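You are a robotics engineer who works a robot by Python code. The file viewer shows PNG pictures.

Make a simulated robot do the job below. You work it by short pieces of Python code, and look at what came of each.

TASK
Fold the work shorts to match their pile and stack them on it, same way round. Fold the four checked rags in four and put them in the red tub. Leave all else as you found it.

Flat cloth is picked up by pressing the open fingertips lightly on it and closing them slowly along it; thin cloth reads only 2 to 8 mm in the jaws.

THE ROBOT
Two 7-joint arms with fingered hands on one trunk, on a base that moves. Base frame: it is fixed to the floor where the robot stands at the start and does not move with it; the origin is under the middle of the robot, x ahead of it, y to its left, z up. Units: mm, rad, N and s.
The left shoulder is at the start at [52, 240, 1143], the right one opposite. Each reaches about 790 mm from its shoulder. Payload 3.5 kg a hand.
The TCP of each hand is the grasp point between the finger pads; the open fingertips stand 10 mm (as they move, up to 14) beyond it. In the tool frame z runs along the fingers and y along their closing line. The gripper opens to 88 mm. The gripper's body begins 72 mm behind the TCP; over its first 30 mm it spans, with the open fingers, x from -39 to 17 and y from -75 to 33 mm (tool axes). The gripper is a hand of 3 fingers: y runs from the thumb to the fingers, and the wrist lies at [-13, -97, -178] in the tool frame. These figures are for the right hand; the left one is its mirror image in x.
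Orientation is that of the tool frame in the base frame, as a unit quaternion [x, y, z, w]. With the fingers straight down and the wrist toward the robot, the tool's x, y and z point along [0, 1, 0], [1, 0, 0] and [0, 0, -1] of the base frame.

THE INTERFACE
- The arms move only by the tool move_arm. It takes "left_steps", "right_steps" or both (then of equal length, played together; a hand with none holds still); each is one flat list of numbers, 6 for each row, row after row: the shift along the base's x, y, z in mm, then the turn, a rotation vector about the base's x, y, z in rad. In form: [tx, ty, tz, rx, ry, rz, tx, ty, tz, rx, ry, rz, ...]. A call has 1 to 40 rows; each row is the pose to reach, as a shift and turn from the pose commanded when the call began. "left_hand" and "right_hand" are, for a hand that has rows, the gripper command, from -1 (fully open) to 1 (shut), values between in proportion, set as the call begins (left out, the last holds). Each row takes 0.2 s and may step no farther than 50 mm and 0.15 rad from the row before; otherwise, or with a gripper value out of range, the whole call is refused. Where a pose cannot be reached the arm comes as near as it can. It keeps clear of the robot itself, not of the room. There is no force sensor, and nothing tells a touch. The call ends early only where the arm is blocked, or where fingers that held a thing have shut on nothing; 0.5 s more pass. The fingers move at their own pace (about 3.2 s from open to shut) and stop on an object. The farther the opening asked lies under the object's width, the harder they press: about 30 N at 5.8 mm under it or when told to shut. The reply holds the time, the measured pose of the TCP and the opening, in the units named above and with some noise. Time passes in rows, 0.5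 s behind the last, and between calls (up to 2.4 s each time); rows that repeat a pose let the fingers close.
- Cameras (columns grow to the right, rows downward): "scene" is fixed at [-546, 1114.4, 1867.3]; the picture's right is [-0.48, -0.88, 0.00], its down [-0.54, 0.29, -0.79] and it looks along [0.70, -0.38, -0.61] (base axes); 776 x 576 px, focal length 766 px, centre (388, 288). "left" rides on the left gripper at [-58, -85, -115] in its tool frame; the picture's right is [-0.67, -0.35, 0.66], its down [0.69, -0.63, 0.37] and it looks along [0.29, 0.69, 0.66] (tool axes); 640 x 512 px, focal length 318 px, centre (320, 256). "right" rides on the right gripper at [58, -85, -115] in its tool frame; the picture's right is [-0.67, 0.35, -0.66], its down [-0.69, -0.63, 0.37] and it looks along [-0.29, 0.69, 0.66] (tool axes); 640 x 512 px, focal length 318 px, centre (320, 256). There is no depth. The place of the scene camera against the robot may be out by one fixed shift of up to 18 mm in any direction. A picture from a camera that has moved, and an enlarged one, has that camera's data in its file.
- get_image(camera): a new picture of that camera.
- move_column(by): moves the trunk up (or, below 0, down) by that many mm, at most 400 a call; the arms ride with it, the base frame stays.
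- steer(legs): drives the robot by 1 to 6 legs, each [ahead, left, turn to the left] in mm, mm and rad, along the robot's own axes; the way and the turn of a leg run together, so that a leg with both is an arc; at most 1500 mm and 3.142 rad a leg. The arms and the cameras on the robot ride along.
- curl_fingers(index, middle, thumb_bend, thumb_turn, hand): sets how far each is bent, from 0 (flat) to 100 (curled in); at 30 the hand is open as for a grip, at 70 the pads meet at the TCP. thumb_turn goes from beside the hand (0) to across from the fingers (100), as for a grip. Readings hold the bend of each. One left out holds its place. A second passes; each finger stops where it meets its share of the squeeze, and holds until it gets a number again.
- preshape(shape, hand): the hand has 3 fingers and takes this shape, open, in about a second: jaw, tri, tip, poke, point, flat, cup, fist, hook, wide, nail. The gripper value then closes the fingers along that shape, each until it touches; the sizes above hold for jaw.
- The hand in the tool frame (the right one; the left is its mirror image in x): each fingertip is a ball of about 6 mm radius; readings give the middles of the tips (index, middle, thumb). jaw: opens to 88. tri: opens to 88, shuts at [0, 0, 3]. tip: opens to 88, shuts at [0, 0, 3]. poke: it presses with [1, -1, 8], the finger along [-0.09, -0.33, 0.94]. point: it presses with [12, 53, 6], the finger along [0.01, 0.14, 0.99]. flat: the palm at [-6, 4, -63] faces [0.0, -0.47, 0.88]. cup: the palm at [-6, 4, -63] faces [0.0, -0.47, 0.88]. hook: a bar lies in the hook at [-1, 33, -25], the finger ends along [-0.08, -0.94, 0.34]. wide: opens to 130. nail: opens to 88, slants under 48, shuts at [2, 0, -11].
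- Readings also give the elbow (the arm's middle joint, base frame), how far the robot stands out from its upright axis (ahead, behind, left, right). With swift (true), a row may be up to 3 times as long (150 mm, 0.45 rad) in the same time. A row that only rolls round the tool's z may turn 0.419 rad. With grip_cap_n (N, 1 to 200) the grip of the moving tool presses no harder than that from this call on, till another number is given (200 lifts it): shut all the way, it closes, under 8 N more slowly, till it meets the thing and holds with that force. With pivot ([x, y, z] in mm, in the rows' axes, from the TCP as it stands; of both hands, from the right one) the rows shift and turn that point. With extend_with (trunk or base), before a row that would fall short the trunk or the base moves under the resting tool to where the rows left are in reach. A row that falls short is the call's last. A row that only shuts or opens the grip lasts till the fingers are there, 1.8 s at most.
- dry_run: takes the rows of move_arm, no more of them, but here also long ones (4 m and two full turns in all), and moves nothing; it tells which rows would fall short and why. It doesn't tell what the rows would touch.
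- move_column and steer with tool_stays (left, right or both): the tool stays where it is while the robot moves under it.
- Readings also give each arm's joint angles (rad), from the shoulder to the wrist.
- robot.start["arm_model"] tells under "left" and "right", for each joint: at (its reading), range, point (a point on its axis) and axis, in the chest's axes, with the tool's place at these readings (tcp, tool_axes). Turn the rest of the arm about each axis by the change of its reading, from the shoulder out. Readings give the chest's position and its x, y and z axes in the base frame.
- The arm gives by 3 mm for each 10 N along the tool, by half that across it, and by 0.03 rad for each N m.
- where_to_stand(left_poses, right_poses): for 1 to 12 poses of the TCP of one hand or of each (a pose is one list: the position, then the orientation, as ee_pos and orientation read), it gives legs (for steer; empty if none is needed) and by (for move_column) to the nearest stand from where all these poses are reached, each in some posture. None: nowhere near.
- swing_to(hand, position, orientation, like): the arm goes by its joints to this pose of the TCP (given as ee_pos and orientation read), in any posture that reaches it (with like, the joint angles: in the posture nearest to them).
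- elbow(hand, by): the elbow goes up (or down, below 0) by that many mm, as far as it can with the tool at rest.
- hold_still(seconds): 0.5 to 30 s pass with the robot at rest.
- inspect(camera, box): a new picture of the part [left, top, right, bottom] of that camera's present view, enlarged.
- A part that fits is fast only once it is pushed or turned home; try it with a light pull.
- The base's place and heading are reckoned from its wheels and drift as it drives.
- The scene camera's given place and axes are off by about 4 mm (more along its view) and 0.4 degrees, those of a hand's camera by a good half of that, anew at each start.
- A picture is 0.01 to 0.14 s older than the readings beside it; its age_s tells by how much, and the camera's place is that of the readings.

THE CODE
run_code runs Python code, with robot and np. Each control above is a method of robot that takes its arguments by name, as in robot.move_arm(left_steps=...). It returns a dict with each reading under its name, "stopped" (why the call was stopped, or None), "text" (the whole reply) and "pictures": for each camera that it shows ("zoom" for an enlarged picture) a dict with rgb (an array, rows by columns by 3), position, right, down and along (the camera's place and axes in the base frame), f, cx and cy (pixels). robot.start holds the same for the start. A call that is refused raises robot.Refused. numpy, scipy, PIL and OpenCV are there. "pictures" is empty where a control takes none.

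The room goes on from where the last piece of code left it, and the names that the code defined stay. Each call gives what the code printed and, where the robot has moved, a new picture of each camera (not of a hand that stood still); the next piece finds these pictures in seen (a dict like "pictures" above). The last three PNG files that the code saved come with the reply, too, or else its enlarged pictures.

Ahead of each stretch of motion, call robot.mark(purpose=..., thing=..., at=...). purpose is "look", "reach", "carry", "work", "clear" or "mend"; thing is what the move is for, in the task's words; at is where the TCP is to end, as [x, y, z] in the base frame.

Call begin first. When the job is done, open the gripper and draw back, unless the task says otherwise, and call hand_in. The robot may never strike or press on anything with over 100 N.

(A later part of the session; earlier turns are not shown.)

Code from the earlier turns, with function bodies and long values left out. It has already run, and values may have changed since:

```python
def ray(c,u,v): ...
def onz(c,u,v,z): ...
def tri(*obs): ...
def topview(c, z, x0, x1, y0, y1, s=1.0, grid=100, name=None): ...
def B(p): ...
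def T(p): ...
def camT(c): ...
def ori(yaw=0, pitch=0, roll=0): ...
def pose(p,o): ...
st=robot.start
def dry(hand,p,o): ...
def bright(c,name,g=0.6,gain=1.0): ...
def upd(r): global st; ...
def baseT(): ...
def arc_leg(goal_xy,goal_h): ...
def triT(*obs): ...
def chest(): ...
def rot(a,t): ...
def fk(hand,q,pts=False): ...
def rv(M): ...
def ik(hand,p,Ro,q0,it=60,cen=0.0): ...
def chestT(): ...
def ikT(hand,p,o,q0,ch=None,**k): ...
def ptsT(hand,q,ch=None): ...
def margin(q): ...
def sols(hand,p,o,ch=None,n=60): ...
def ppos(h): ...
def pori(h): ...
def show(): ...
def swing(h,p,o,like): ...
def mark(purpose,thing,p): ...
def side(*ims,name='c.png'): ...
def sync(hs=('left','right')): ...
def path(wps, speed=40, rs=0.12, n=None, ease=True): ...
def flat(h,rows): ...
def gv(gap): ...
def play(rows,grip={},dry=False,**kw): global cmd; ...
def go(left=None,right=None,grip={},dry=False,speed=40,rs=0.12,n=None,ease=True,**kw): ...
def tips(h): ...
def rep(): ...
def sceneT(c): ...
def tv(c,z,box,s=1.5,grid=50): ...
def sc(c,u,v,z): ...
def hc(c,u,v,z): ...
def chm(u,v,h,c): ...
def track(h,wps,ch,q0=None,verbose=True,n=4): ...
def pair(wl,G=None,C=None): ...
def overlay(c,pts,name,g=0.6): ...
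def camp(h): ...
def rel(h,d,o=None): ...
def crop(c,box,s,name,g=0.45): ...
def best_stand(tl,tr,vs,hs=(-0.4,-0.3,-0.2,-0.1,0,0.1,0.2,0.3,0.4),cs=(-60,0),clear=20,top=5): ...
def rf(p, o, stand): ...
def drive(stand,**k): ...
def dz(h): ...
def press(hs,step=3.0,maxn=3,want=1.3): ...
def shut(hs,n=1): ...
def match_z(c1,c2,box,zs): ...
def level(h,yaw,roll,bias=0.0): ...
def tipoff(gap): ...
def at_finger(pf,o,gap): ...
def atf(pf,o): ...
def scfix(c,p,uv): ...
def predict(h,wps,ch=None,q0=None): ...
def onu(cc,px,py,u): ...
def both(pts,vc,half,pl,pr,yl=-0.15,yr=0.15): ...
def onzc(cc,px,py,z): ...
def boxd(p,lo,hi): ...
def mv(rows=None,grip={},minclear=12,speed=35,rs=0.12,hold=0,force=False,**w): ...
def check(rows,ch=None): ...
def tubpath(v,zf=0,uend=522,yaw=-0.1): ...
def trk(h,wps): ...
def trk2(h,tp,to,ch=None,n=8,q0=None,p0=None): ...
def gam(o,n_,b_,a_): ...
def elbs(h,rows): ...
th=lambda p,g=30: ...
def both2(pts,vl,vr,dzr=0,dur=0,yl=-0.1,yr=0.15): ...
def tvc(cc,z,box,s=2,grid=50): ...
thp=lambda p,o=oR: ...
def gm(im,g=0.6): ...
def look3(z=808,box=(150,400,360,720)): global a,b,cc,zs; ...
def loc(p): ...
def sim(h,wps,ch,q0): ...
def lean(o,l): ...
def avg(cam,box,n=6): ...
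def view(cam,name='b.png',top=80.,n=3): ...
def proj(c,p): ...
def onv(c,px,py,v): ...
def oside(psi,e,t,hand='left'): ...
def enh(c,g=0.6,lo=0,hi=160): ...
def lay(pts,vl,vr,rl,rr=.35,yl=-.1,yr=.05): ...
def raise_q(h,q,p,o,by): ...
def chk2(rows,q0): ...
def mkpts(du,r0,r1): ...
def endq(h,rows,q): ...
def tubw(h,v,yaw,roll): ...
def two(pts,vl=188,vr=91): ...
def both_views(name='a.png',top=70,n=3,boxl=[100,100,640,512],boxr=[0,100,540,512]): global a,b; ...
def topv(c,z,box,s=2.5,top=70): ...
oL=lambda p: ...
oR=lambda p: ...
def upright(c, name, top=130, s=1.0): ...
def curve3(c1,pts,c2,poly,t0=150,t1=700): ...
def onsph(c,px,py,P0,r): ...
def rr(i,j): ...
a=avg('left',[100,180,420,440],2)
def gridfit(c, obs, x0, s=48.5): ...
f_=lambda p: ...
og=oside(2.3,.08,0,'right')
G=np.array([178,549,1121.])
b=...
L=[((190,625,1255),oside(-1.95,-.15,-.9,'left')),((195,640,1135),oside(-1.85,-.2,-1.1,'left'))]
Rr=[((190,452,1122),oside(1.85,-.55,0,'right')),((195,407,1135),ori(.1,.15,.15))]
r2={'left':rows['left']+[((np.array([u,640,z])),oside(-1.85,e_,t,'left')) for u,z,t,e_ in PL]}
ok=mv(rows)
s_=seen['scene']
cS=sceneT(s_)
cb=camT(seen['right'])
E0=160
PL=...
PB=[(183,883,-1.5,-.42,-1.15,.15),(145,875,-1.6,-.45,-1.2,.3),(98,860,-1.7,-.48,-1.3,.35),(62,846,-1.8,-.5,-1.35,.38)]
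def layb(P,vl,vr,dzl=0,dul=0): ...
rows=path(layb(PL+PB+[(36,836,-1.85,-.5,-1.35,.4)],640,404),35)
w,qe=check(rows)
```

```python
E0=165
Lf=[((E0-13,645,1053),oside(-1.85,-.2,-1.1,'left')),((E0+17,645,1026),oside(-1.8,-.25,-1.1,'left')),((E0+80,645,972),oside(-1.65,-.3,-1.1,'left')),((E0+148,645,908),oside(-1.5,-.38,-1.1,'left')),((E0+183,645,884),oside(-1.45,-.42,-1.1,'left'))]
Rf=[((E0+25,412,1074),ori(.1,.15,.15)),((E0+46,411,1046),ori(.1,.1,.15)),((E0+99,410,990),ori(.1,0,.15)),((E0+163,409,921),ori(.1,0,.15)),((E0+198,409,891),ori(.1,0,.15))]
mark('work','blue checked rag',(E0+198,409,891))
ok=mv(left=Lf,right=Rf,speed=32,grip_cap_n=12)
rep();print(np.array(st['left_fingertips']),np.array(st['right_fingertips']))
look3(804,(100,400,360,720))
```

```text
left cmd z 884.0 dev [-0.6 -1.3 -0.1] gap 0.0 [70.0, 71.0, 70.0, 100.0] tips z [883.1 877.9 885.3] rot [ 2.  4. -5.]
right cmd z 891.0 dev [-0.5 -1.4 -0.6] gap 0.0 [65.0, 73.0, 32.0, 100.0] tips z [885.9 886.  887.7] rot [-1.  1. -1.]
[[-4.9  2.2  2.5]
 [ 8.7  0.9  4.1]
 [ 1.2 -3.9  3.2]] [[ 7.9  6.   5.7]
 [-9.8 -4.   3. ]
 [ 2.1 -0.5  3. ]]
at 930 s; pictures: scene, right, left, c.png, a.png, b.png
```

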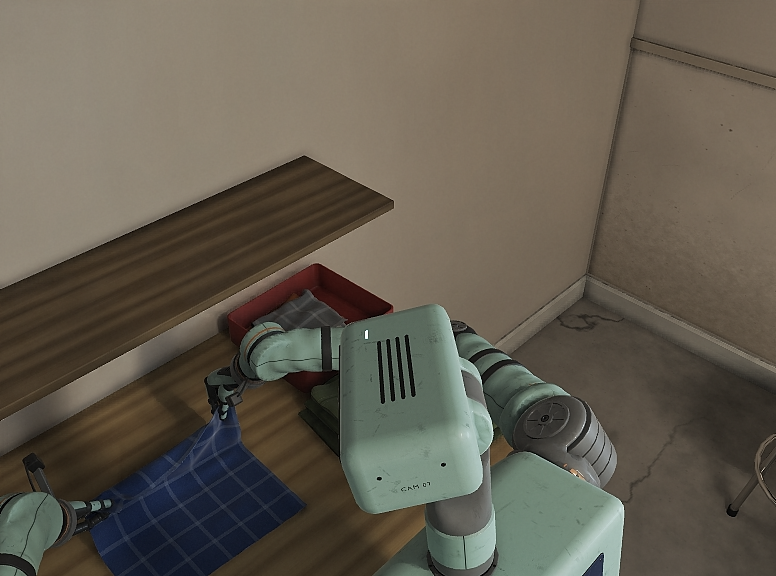

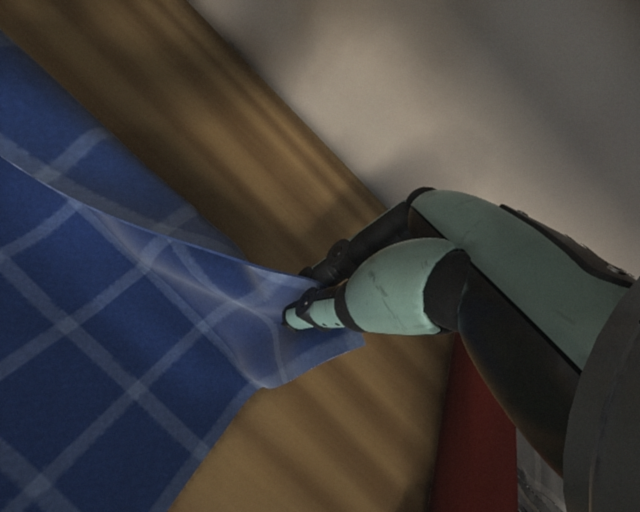

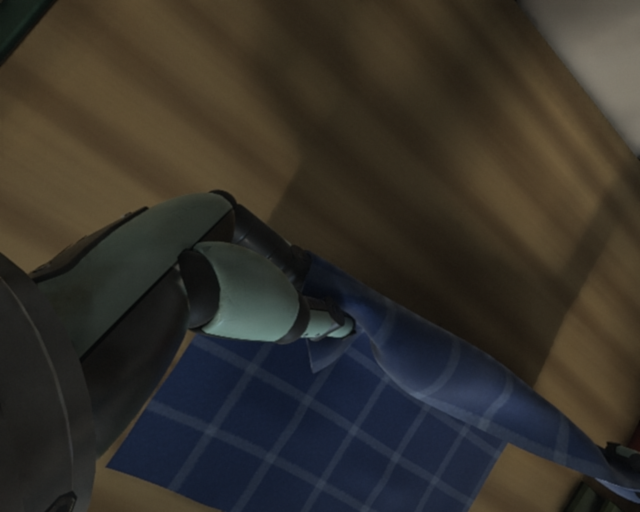

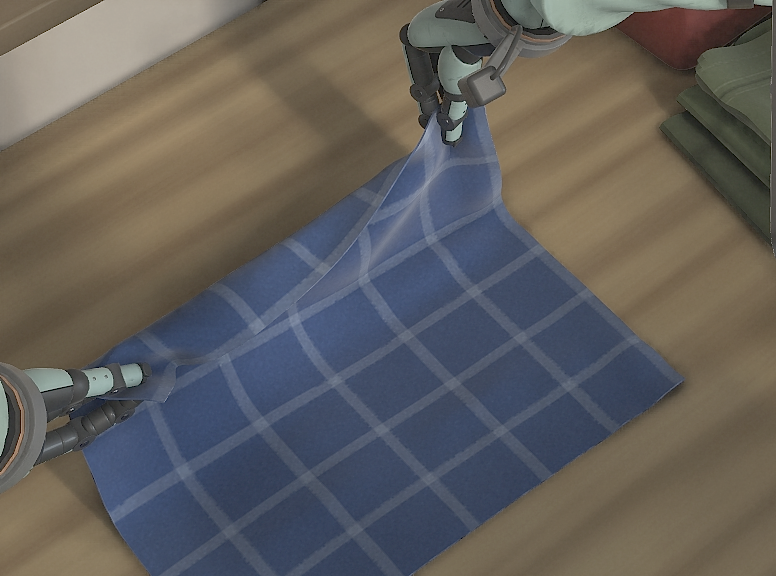

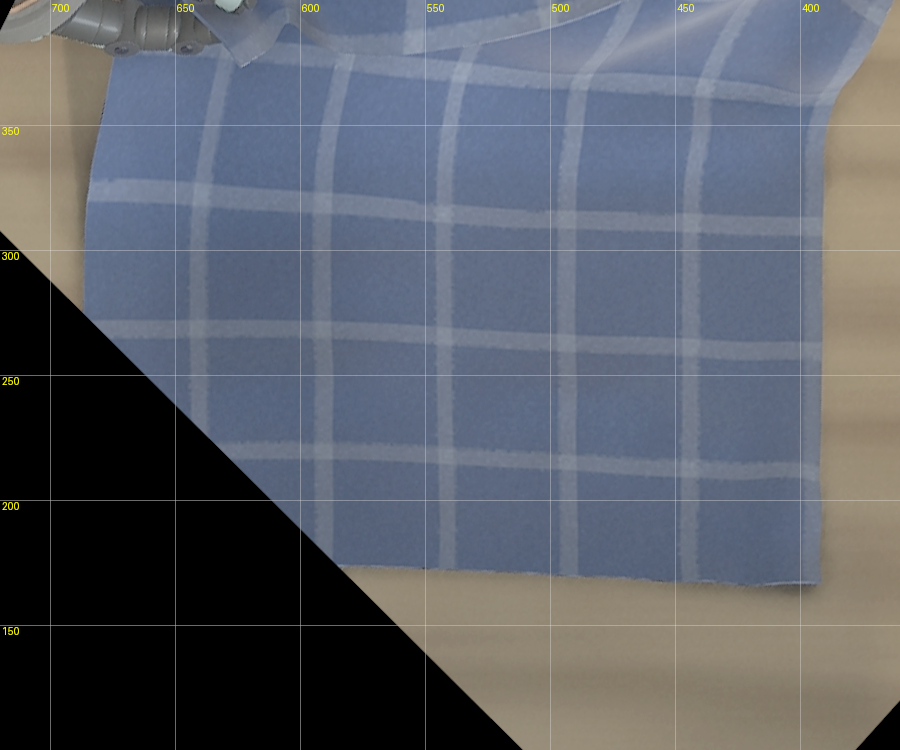

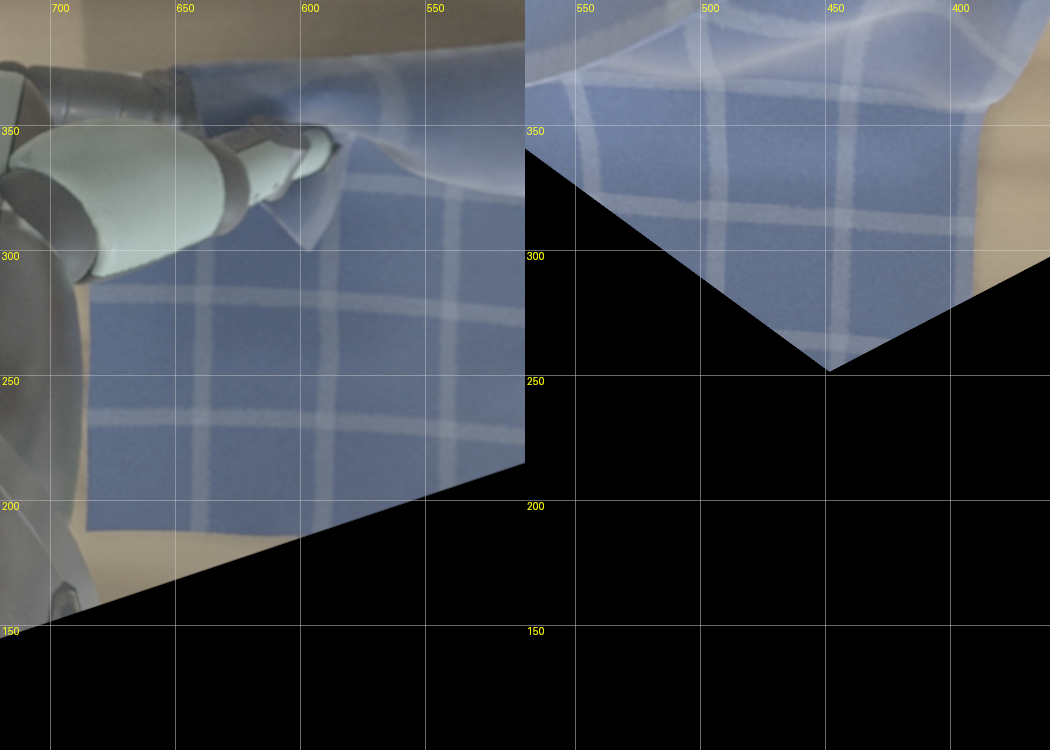

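```python
Lb=[((335,650,882),oside(-1.52,-.42,-1.15,'left')),((305,655,875),oside(-1.65,-.45,-1.22,'left')),((260,659,861),oside(-1.8,-.48,-1.3,'left')),((226,661,848),oside(-1.95,-.52,-1.38,'left')),((208,661,839),oside(-2.03,-.55,-1.4,'left'))]
Rb=[((347,412,885),ori(.1,.15,.15)),((310,415,875),ori(.1,.3,.15)),((263,417,858),ori(.1,.35,.15)),((226,418,840),ori(.1,.4,.15)),((204,418,827),ori(.1,.42,.15))]
rows=path(dict(left=Lb,right=Rb),26);print(chk2(rows,{}))
mark('work','blue checked rag',(204,418,827))
ok=mv(rows)
rep();print(np.array(st['left_fingertips']),np.array(st['right_fingertips']),T(np.array(st['left_elbow'])).round(),T(np.array(st['right_elbow'])).round())
look3(806,(100,400,360,720))
```

```text
([(22, 'left', 'knuckle', 'table', 8), (43, 'right', 'wrist', 'pile', 8)], {'left': (np.float64(1075.0), array([  17.,  949., 1080.])), 'right': (np.float64(962.0), array([-58.,  97., 962.]))}, {'left': (0.78, np.float64(0.1)), 'right': (0.41, np.float64(0.0))})
[(22, 'left', 'knuckle', 'table', 8), (43, 'right', 'wrist', 'pile', 8)] every row is in reach
left  {'left': (array([ 1.12,  1.01, -1.17,  1.58,  2.07, -1.34,  2.07]), array([  17.,  949., 1080.])), 'right': (array([ 0.67,  0.81, -1.04,  2.1 ,  0.2 , -1.3 ,  1.8 ]), array([-58.,  97., 962.]))}
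left cmd z 839.0 dev [-0.2 -1.3 -0.1] gap 0.0 [70.0, 71.0, 70.0, 100.0] tips z [835.6 834.7 840.4] rot [-3.  1.  1.]
right cmd z 827.0 dev [-1.1 -1.5 -0.2] gap 0.0 [65.0, 73.0, 32.0, 100.0] tips z [825.2 821.1 824.2] rot [-2. -0.  2.]
[[-4.4  1.9  4.5]
 [ 8.7  0.9  4.1]
 [ 1.2 -3.7  2.7]] [[ 7.9  6.   5.7]
 [-9.8 -4.   3. ]
 [ 2.1 -0.5  3. ]] [  15.  950. 1080.] [-65.  96. 961.]
at 932 s; pictures: scene, right, left, c.png, a.png, b.png
```

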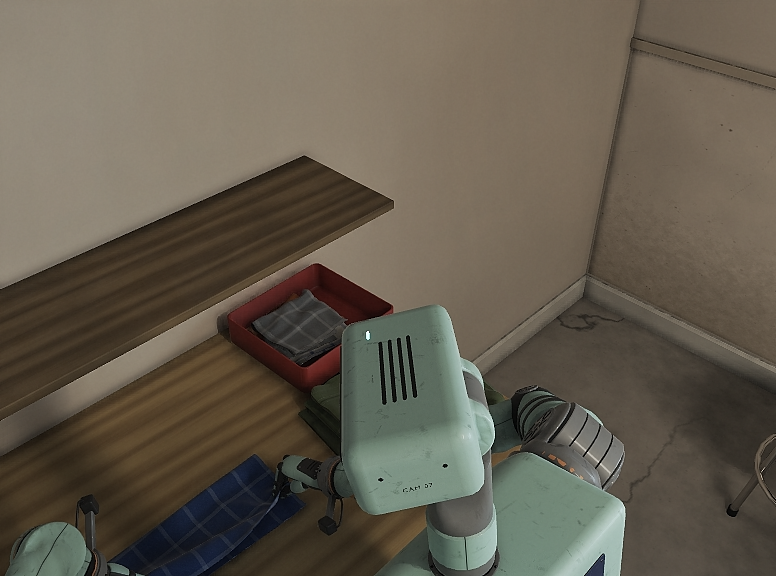

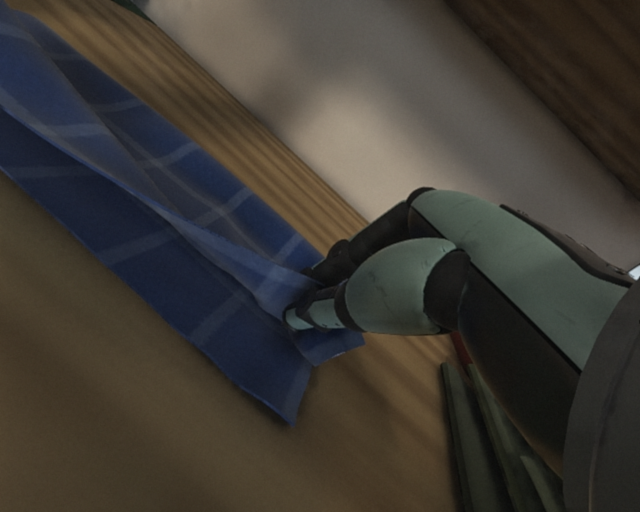

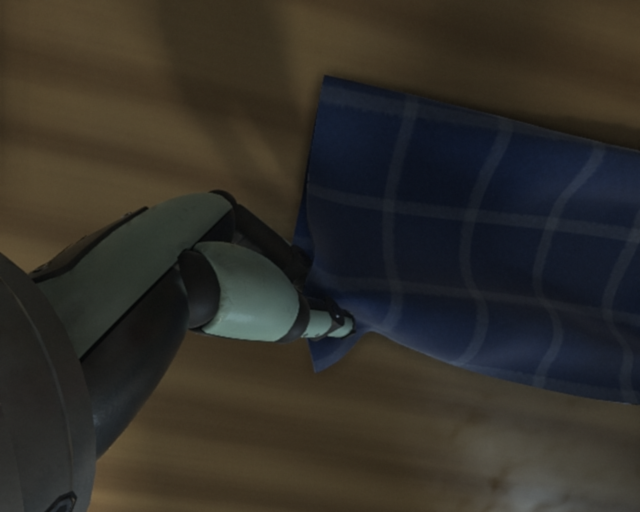

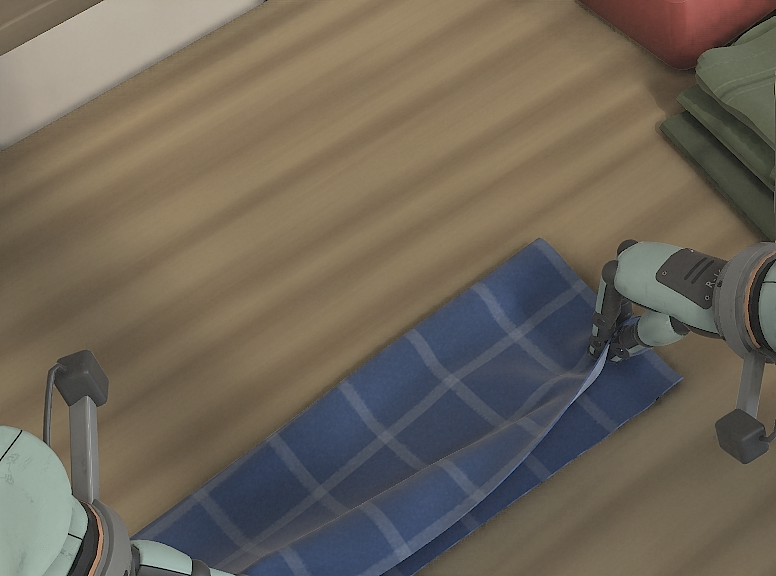

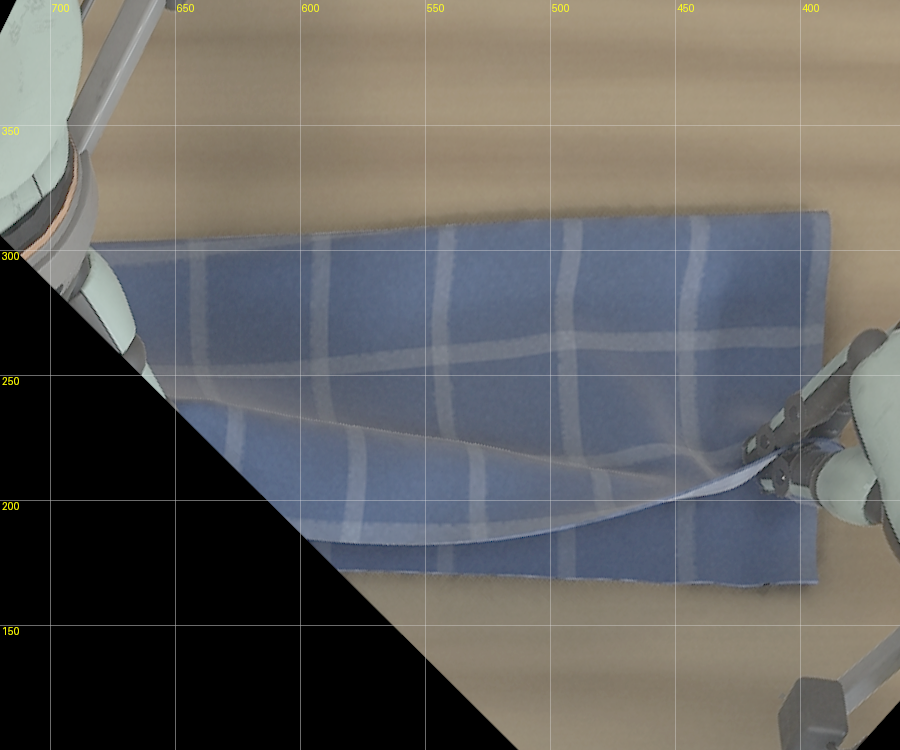

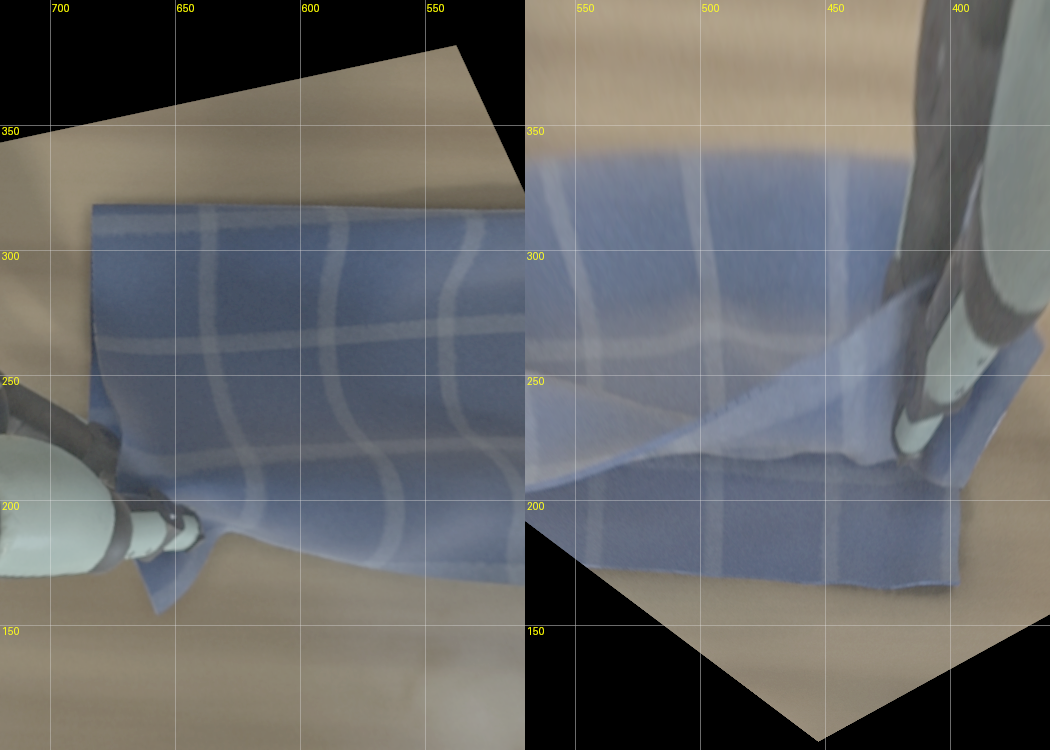

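```python
ok=mv(left=[((213,662,838),oside(-2.03,-.55,-1.4,'left'))],right=[((195,418,826),ori(.1,.42,.15))],speed=10)
mark('clear','blue checked rag',(190,380,960))
oL0=oside(-2.03,-.55,-1.4,'left');zL=oL0.apply([0,0,1])
L=[(np.array([213,662,842])-22*zL,oL0),(np.array([213,662,850])-60*zL,oside(-1.95,-.6,-1.2,'left')),((235,680,945),oside(-1.7,-.95,-.5,'left')),((255,600,960),ori(-.45,0,-.25))]
Rr=[((187,416,845),ori(.1,.4,.15)),((178,408,880),ori(.1,.3,.15)),((172,385,945),ori(.1,.25,.3)),((170,330,1010),ori(.1,.25,.5))]
rows=path(dict(left=L,right=Rr),28);print(chk2(rows,{}))
ok=mv(rows,grip={'left':gv(26),'right':gv(34)},hold=5,grip_cap_n=200)
rep();print(T(np.array(st['left_elbow'])).round(),T(np.array(st['right_elbow'])).round())
look3(806,(100,400,360,720))
```

```text
[(21, 'left', 'knuckle', 'table', 0), (42, 'right', 'wrist', 'pile', 0)] every row is in reach
left  {'left': (array([ 1.12,  0.99, -1.16,  1.55,  2.08, -1.35,  2.06]), array([  18.,  946., 1079.])), 'right': (array([ 0.64,  0.8 , -1.03,  2.12,  0.19, -1.32,  1.79]), array([-66.,  96., 956.]))}
([(29, 'left', 'knuckle', 'table', 0), (53, 'right', 'fore2', 'pile', 0)], {'left': (np.float64(1084.0), array([  37.,  934., 1117.])), 'right': (np.float64(959.0), array([-123.,   -8., 1118.]))}, {'left': (0.5, np.float64(0.1)), 'right': (0.1, np.float64(0.0))})
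[(21, 'left', 'knuckle', 'table', 4), (42, 'right', 'wrist', 'pile', 0)] every row is in reach
left  {'left': (array([ 1.27,  0.99, -1.03,  1.85,  1.52, -1.15,  1.12]), array([  37.,  934., 1117.])), 'right': (array([ 0.61,  1.44, -0.46,  2.38,  1.14, -0.87,  1.51]), array([-123.,   -8., 1118.]))}
left cmd z 960.0 dev [-0.4 -2.1 -0.1] gap 26.1 [58.0, 58.0, 58.0, 100.0] tips z [958.  955.  956.8] rot [-2. -3.  2.]
right cmd z 1010.0 dev [-0.  -1.8  0.2] gap 33.3 [54.0, 54.0, 55.0, 100.0] tips z [1016.3 1007.5 1002.9] rot [ 2. -2. -3.]
[  36.  935. 1117.] [-129.   -9. 1126.]
at 938 s; pictures: scene, right, left, c.png, a.png, b.png
```

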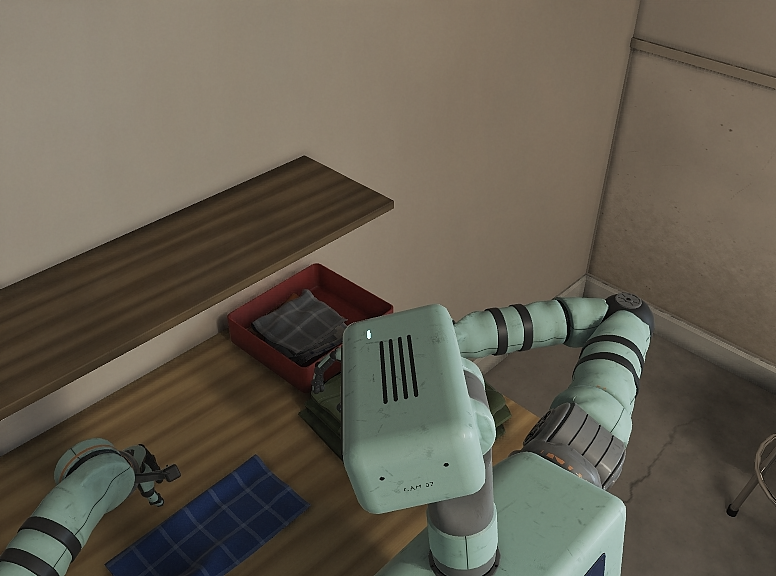

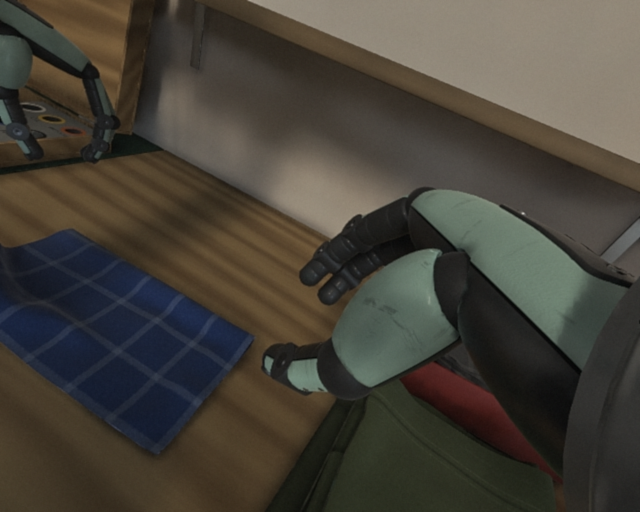

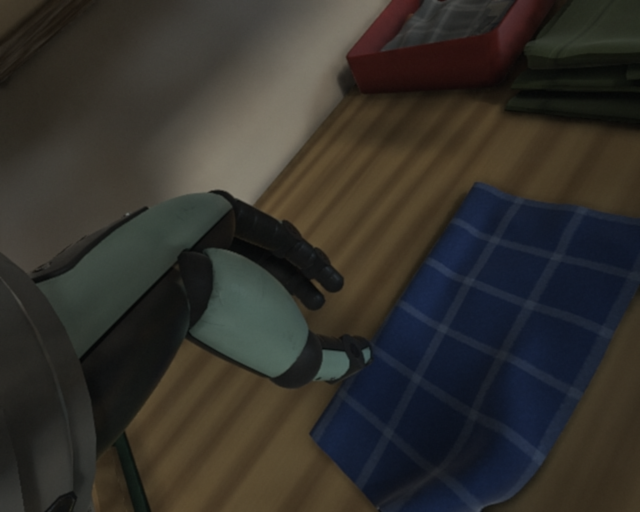

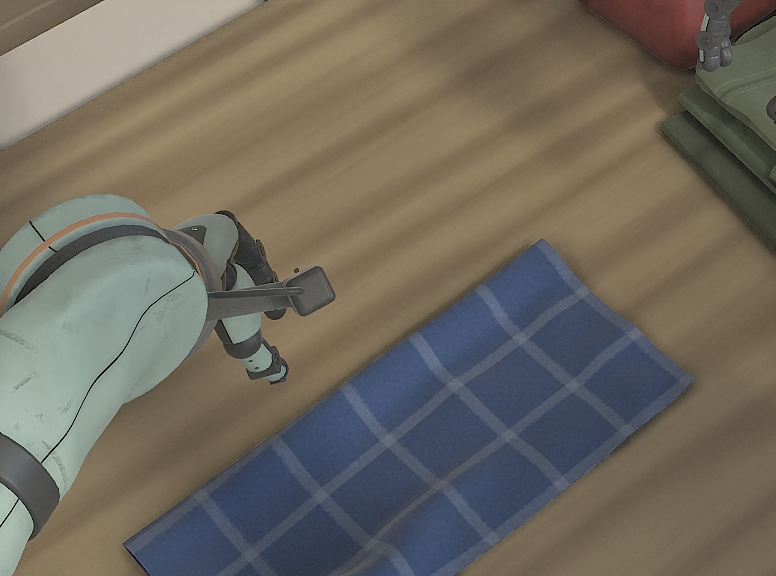

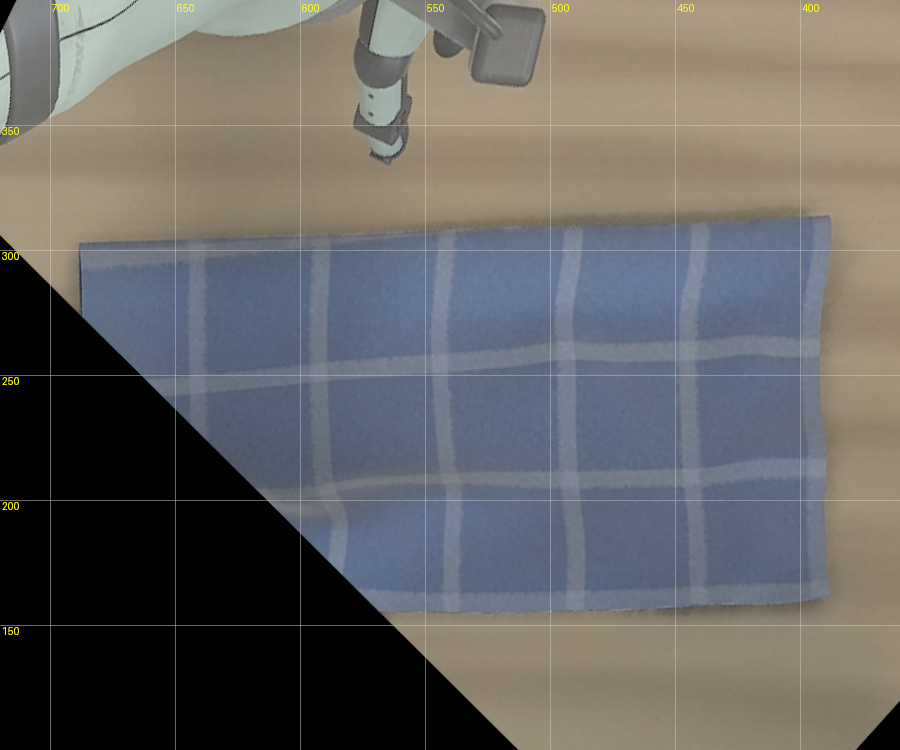

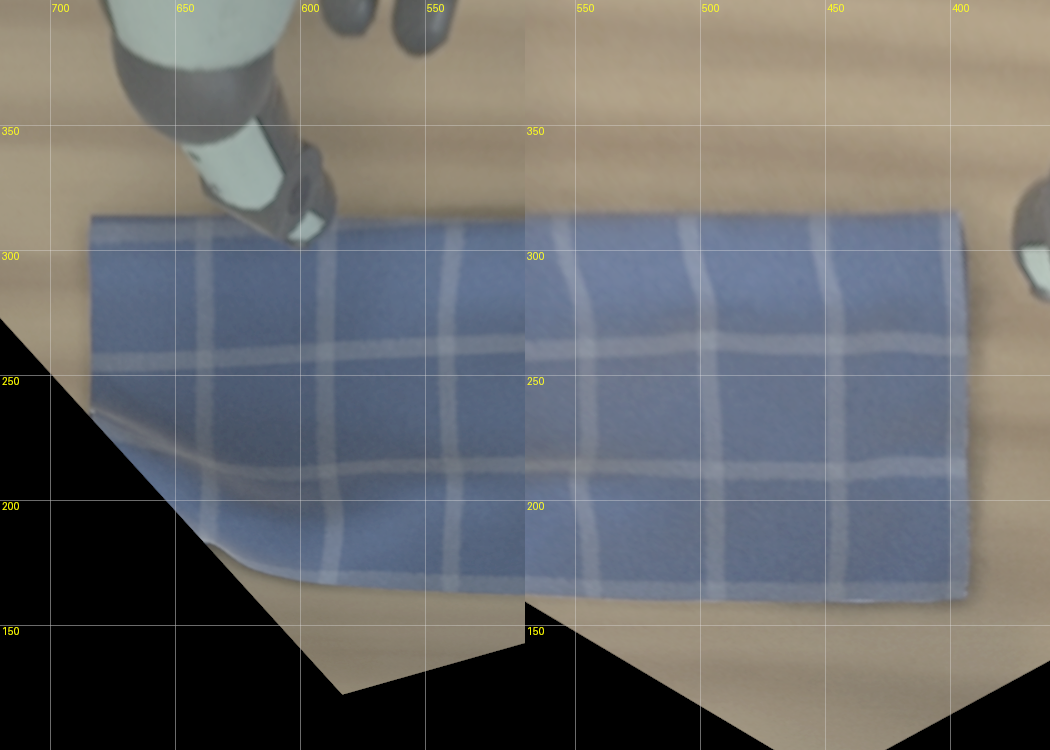

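```python
ca,cb=camT(a),camT(b)
a2=avg('left',[440,160,560,260],6);b2=avg('right',[190,290,290,400],6);side(enh(a2,.7,3,100),enh(b2,.7,3,100),name='a.png')
print(tri((ca,475,183),(cb,253,335)),tri((ca,452,222),(cb,215,316)),tri((ca,428,259),(cb,180,295)))
og=ori(-.75,-.1,0)
sim('left',[((285,450,900),og),((297,408,813),og),((270,440,900),ori(-.7,0,-.1)),((230,520,1050),ori(-.5,.1,-.5)),((215,570,1160),ori(-.3,.15,-.8))],None,st['left_joint angles'])
```

```text
(array([302.7, 394.9, 821.8]), [0.1, 0.1]) (array([300.1, 445.7, 820.8]), [1.0, 1.0]) (array([296.8, 494.1, 825.7]), [1.7, 1.7])
[285. 450. 900.] err 0.1 0.0 q4 1.29 marg 0.82 elb [  94.  763. 1097.] (85, 'wrist', 'shelf')
[297. 408. 813.] err 0.0 0.0 q4 0.9 marg 0.56 elb [  76.  695. 1054.] (46, 'knuckle', 'pile')
[270. 440. 900.] err 0.0 0.0 q4 1.43 marg 0.87 elb [  89.  784. 1082.] (106, 'wrist', 'shelf')
[ 230.  520. 1050.] err 0.0 0.0 q4 1.88 marg 0.64 elb [  54.  909. 1125.] (91, 'knuckle', 'shelf')
[ 215.  570. 1160.] err 0.0 0.0 q4 2.0 marg 0.51 elb [  12.  966. 1157.] (131, 'knuckle', 'shelf')
at 938 s; pictures: a.png
```

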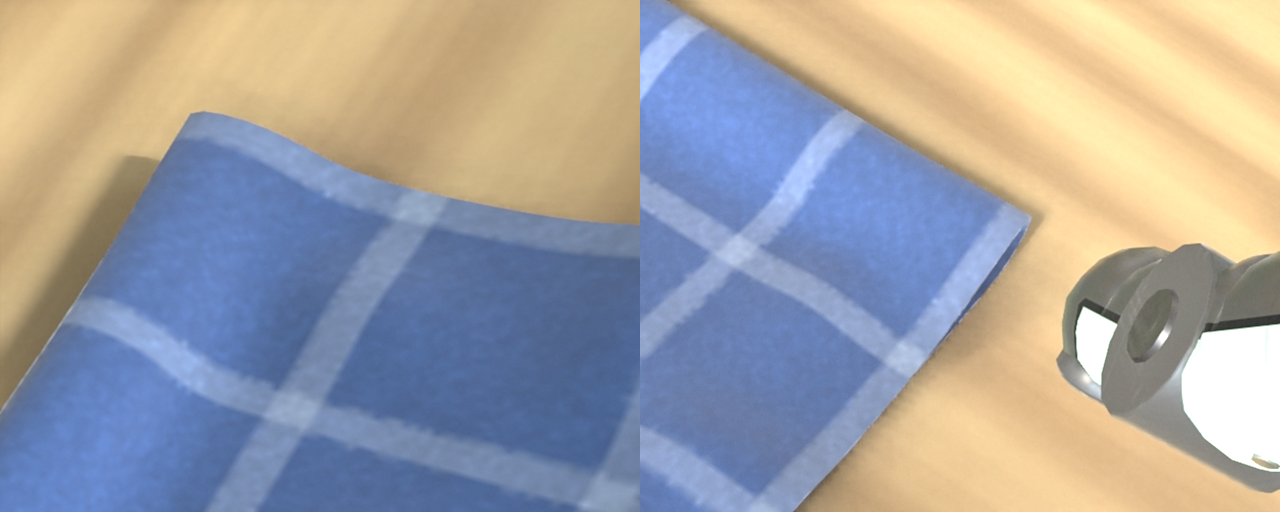

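```python
og=ori(-.62,0,0);G=np.array([296,408.5,811.])
mark('reach','blue checked rag',G)
ok=mv(left=[((280,470,905),ori(-.58,0,-.08)),(G+[0,2,35],og),(G,og)],grip={'left':gv(35)},speed=30)
rep();print(tips('left').round(1))
if ok:
    a=avg('left',[260,220,460,400],2);b=avg('right',[150,230,330,400],2);side(enh(a,.7,3,100),enh(b,.7,3,100),name='a.png')
    shut(['left']);rep();print(np.array(st['left_fingertips']))
    a=avg('left',[260,220,460,400],2);b=avg('right',[150,230,330,400],2);side(enh(a,.7,3,100),enh(b,.7,3,100),name='b.png')
```

```text
left cmd z 811.0 dev [ 0.1 -0.6  0.4] gap 34.5 [55.0, 54.0, 54.0, 100.0] tips z [807.9 808.7 808.4] rot [ 3. -1.  0.]
right cmd z 1010.0 dev [-0.1 -2.3 -0.2] gap 33.3 [54.0, 54.0, 55.0, 100.0] tips z [1015.9 1007.1 1002.6] rot [ 4. -1. -2.]
[[311.5 390.9 807.9]
 [319.5 402.  808.7]
 [276.4 422.7 808.4]]
left cmd z 811.0 dev [-0.2 -0.7  1.2] gap 0.0 [70.0, 70.0, 70.0, 100.0] tips z [809.  807.8 808.3] rot [ 3. -1.  0.]
right cmd z 1010.0 dev [-0.2 -2.2 -0.1] gap 33.3 [54.0, 54.0, 55.0, 100.0] tips z [1016.  1007.2 1002.6] rot [ 2. -2. -3.]
[[-5.4  2.1  3.2]
 [ 8.3  3.5  4.4]
 [-0.6 -7.8  3.9]]
at 943 s; pictures: scene, left, a.png, b.png
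```

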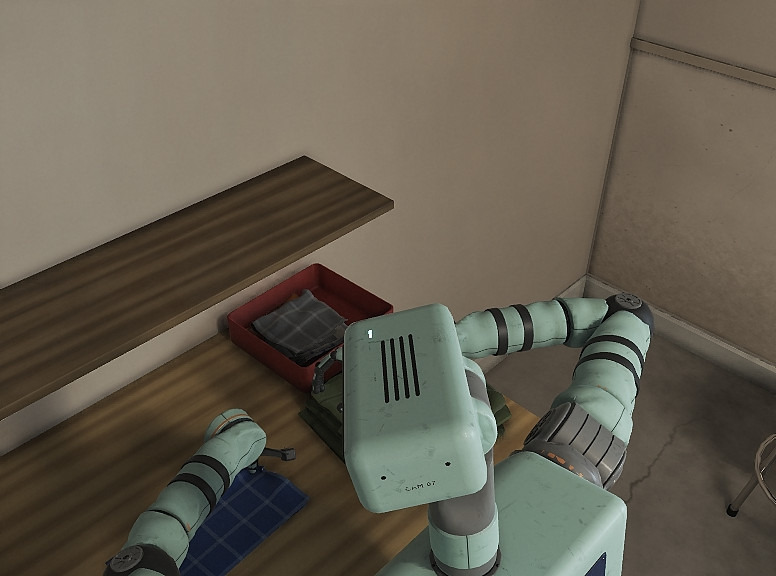

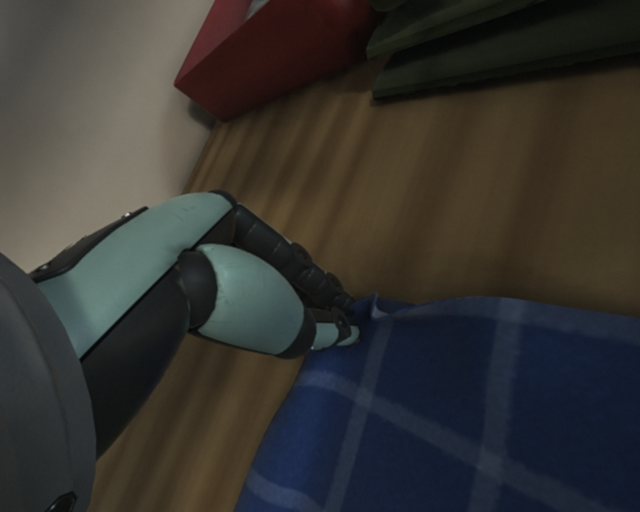

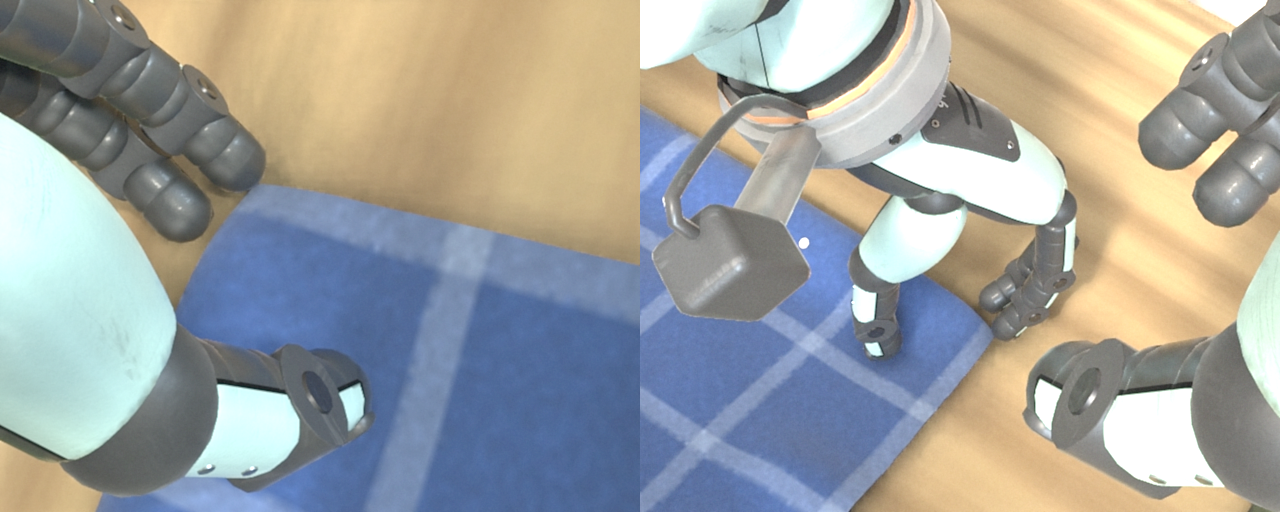

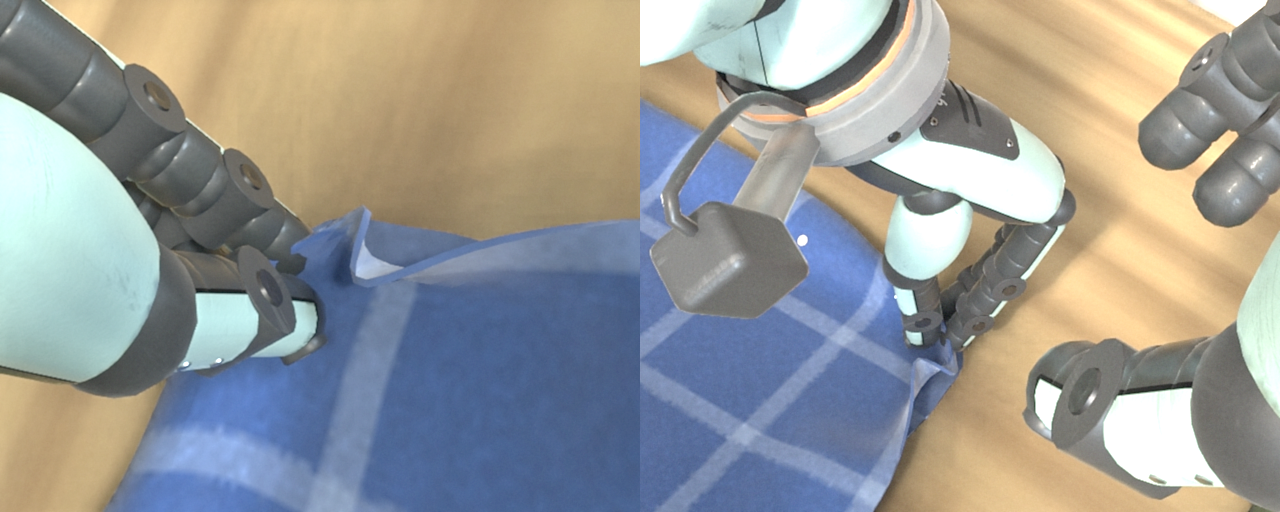

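```python
mark('work','blue checked rag',(215,590,1195))
L=[((292,412,840),og),((270,450,920),ori(-.6,.02,-.15)),((245,520,1040),ori(-.55,.1,-.45)),((220,585,1195),ori(-.5,.15,-.75))]
Rr=[((171,330,1012),ori(.1,.25,.5)),((175,325,1025),ori(.1,.25,.55)),((205,345,1070),ori(.1,.22,.75)),((240,400,1105),ori(.15,.2,.95))]
rows=path(dict(left=L,right=Rr),30);print(chk2(rows,{}))
ok=mv(rows,grip={'right':gv(44)})
if ok:
    upd(robot.move_arm(left_steps=[0]*6*3,grip_cap_n=14))
    rep();print(np.array(st['left_fingertips']))
```

```text
([(58, 'left', 'knuckle', 'pile', 0), (88, 'right', 'knuckle', 'shelf', 15)], {'left': (np.float64(1055.0), array([  20.,  955., 1174.])), 'right': (np.float64(1099.0), array([ -41.,   33., 1099.]))}, {'left': (0.64, np.float64(0.0)), 'right': (0.14, np.float64(0.1))})
left cmd z 1195.0 dev [-0.5 -0.8 -0.1] gap 0.0 [70.0, 70.0, 70.0, 100.0] tips z [1197.1 1183.6 1190. ] rot [-1.  1.  1.]
right cmd z 1105.0 dev [ 0.1 -1.9 -0.1] gap 42.3 [50.0, 50.0, 53.0, 100.0] tips z [1112.8 1100.7 1099. ] rot [-5.  1. -3.]
[[-6.2  1.4  3.1]
 [12.6  4.4  4.8]
 [ 0.8 -8.2  4.4]]
at 949 s; pictures: scene, right, left
```

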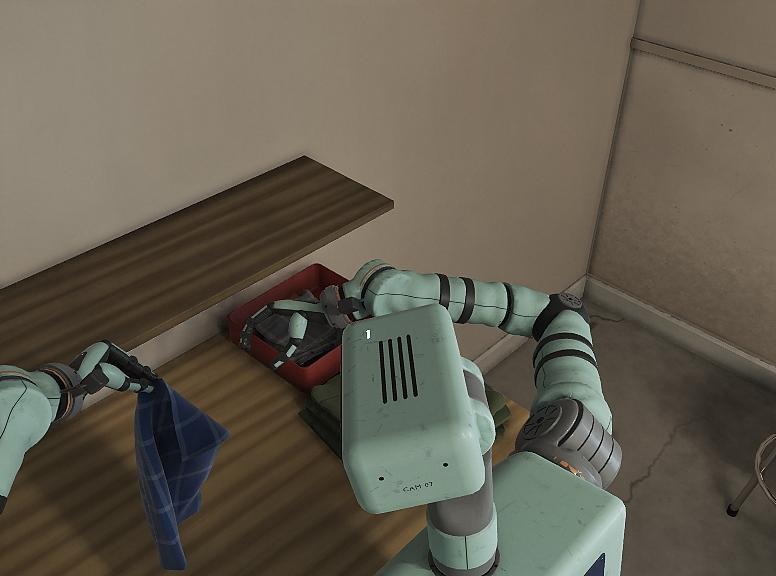

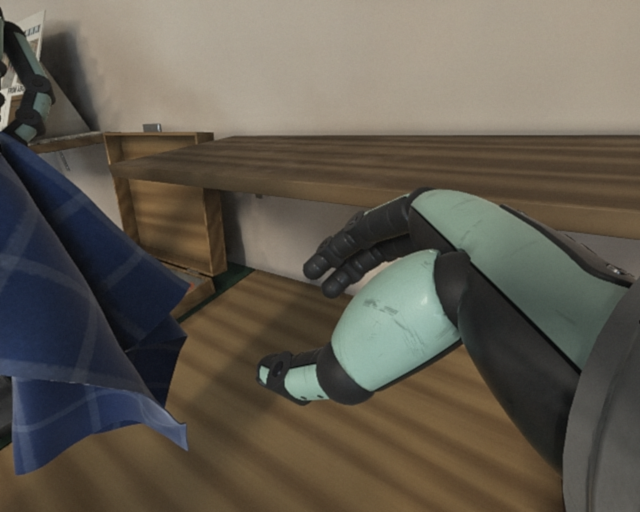

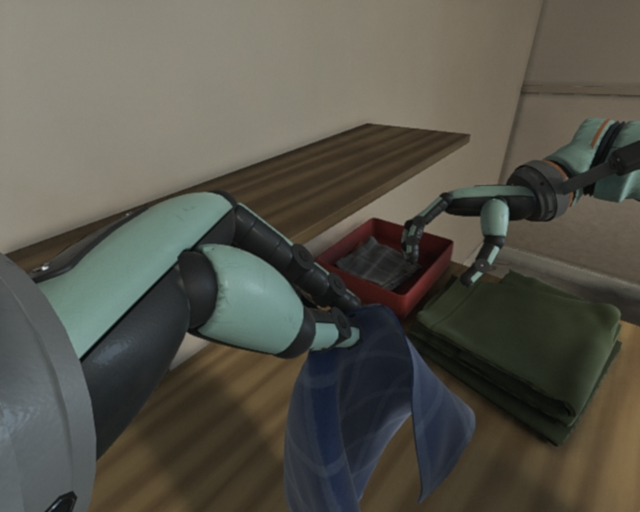

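```python
zs=avg('scene',[90,350,290,576],3);enh(zs,.7,5,130).save('a.png')
b=avg('right',[0,120,260,490],3);enh(b,.7,3,110).save('b.png');cb=camT(b)
a=avg('left',[270,280,510,512],3);enh(a,.7,3,110).save('c.png');ca=camT(a)
```

```text
at 955 s; pictures: a.png, b.png, c.png
```

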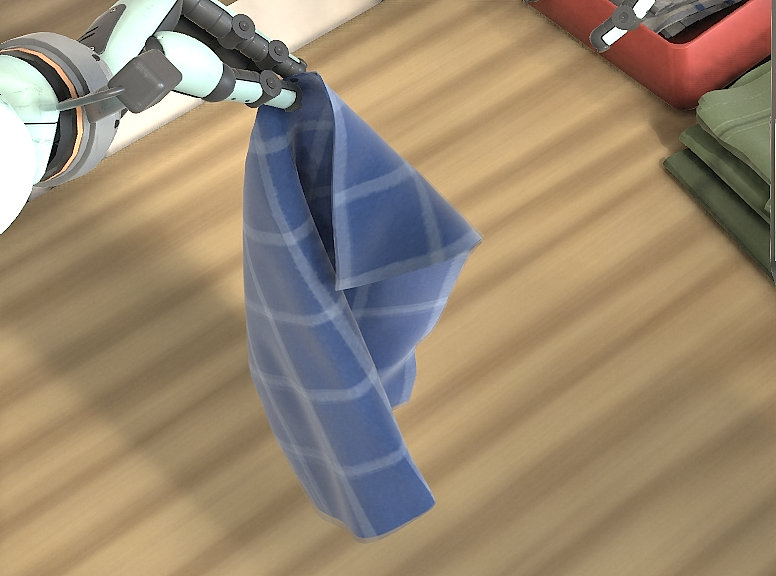

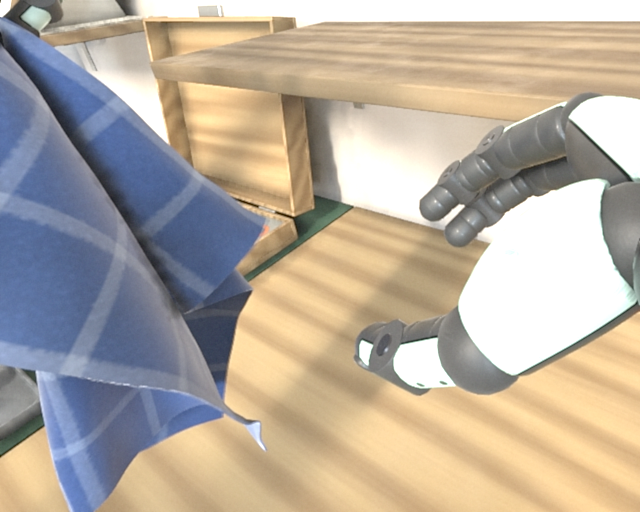

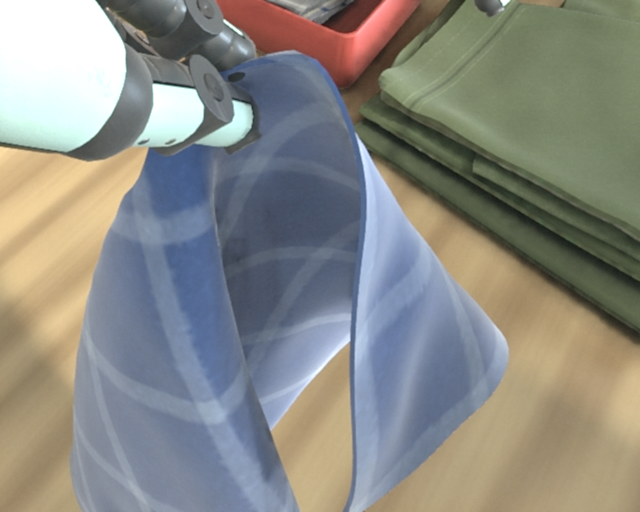

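```python
tp=tips('left');cS,e=scfix(zs,tp[2],(291,98));print(e.round(1),ppos('left').round())
N1=tri((cS,338,290),(ca,348,512));N2=tri((cS,482,238),(ca,508,358));print('near corner',N1,'flute tip',N2,tri((cS,482,238),(cb,188,395)))
print('edge pts',tri((cS,320,73),(ca,315,62)),tri((cS,334,115),(ca,357,140)),tri((cS,335,198),(ca,357,325)))
print('far corner',onsph(cb,268,220,ppos('left'),130))
for k in gridfit(cb,[((0,0),(268,220)),((1,0),(198,178)),((2,0),(118,100)),((0,1),(208,292)),((1,1),(143,235))],[270,560,1090]):print(np.array(k[0]),np.array(k[1]),np.array(k[2]),np.array(k[3]))
print('bottom fold',onsph(cS,435,503,ppos('left'),280),'near bottom corner',onsph(cb,265,448,ppos('left'),300),'far bottom',onsph(cb,250,290,ppos('left'),300))
```

```text
[ 7.5 -7.9 10.8] [ 220.  584. 1195.]
near corner (array([ 165.2,  603.8, 1102.5]), [2.0, 2.0]) flute tip (array([ 150.6,  532.9, 1088.9]), [3.6, 3.6]) (array([ 193.5,  506.2, 1034.5]), [2.6, 2.6])
edge pts (array([ 195.9,  575.3, 1209. ]), [1.4, 1.4]) (array([ 184.2,  577.5, 1193.5]), [1.0, 1.0]) (array([ 174.5,  590. , 1152.9]), [2.1, 2.1])
far corner (None, None)
107.0 [ 266.  523. 1075.] [-0.21  0.65  0.73] [-0.63  0.48 -0.61]
112.0 [ 280.  550. 1063.] [-0.37  0.3   0.88] [-0.93 -0.15 -0.34]
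1060.0 [ 313.  620. 1030.] [-0.38  0.34  0.86] [-0.92 -0.03 -0.39]
bottom fold (array([ -46.,  672., 1214.]), array([146., 591., 925.])) near bottom corner (array([ 134.,  299., 1233.]), array([231., 557., 896.])) far bottom (array([ 130.,  299., 1220.]), array([322., 676., 928.]))
at 955 s; pictures: none, as the robot has not moved
```

```python
rep()
from PIL import Image
for c in ['scene','left','right']:
    r=robot.get_image(camera=c)
    Image.fromarray(r['pictures'][c]['rgb']).save(f'/tmp/{c}.png')
```

```text
left cmd z 1195.0 dev [-0.5 -0.8 -0.1] gap 0.0 [70.0, 70.0, 70.0, 100.0] tips z [1197.1 1183.6 1190. ] rot [-1.  1.  1.]
right cmd z 1105.0 dev [ 0.1 -1.9 -0.1] gap 42.3 [50.0, 50.0, 53.0, 100.0] tips z [1112.8 1100.7 1099. ] rot [-5.  1. -3.]
at 955 s; pictures: scene.png, left.png, right.png
```

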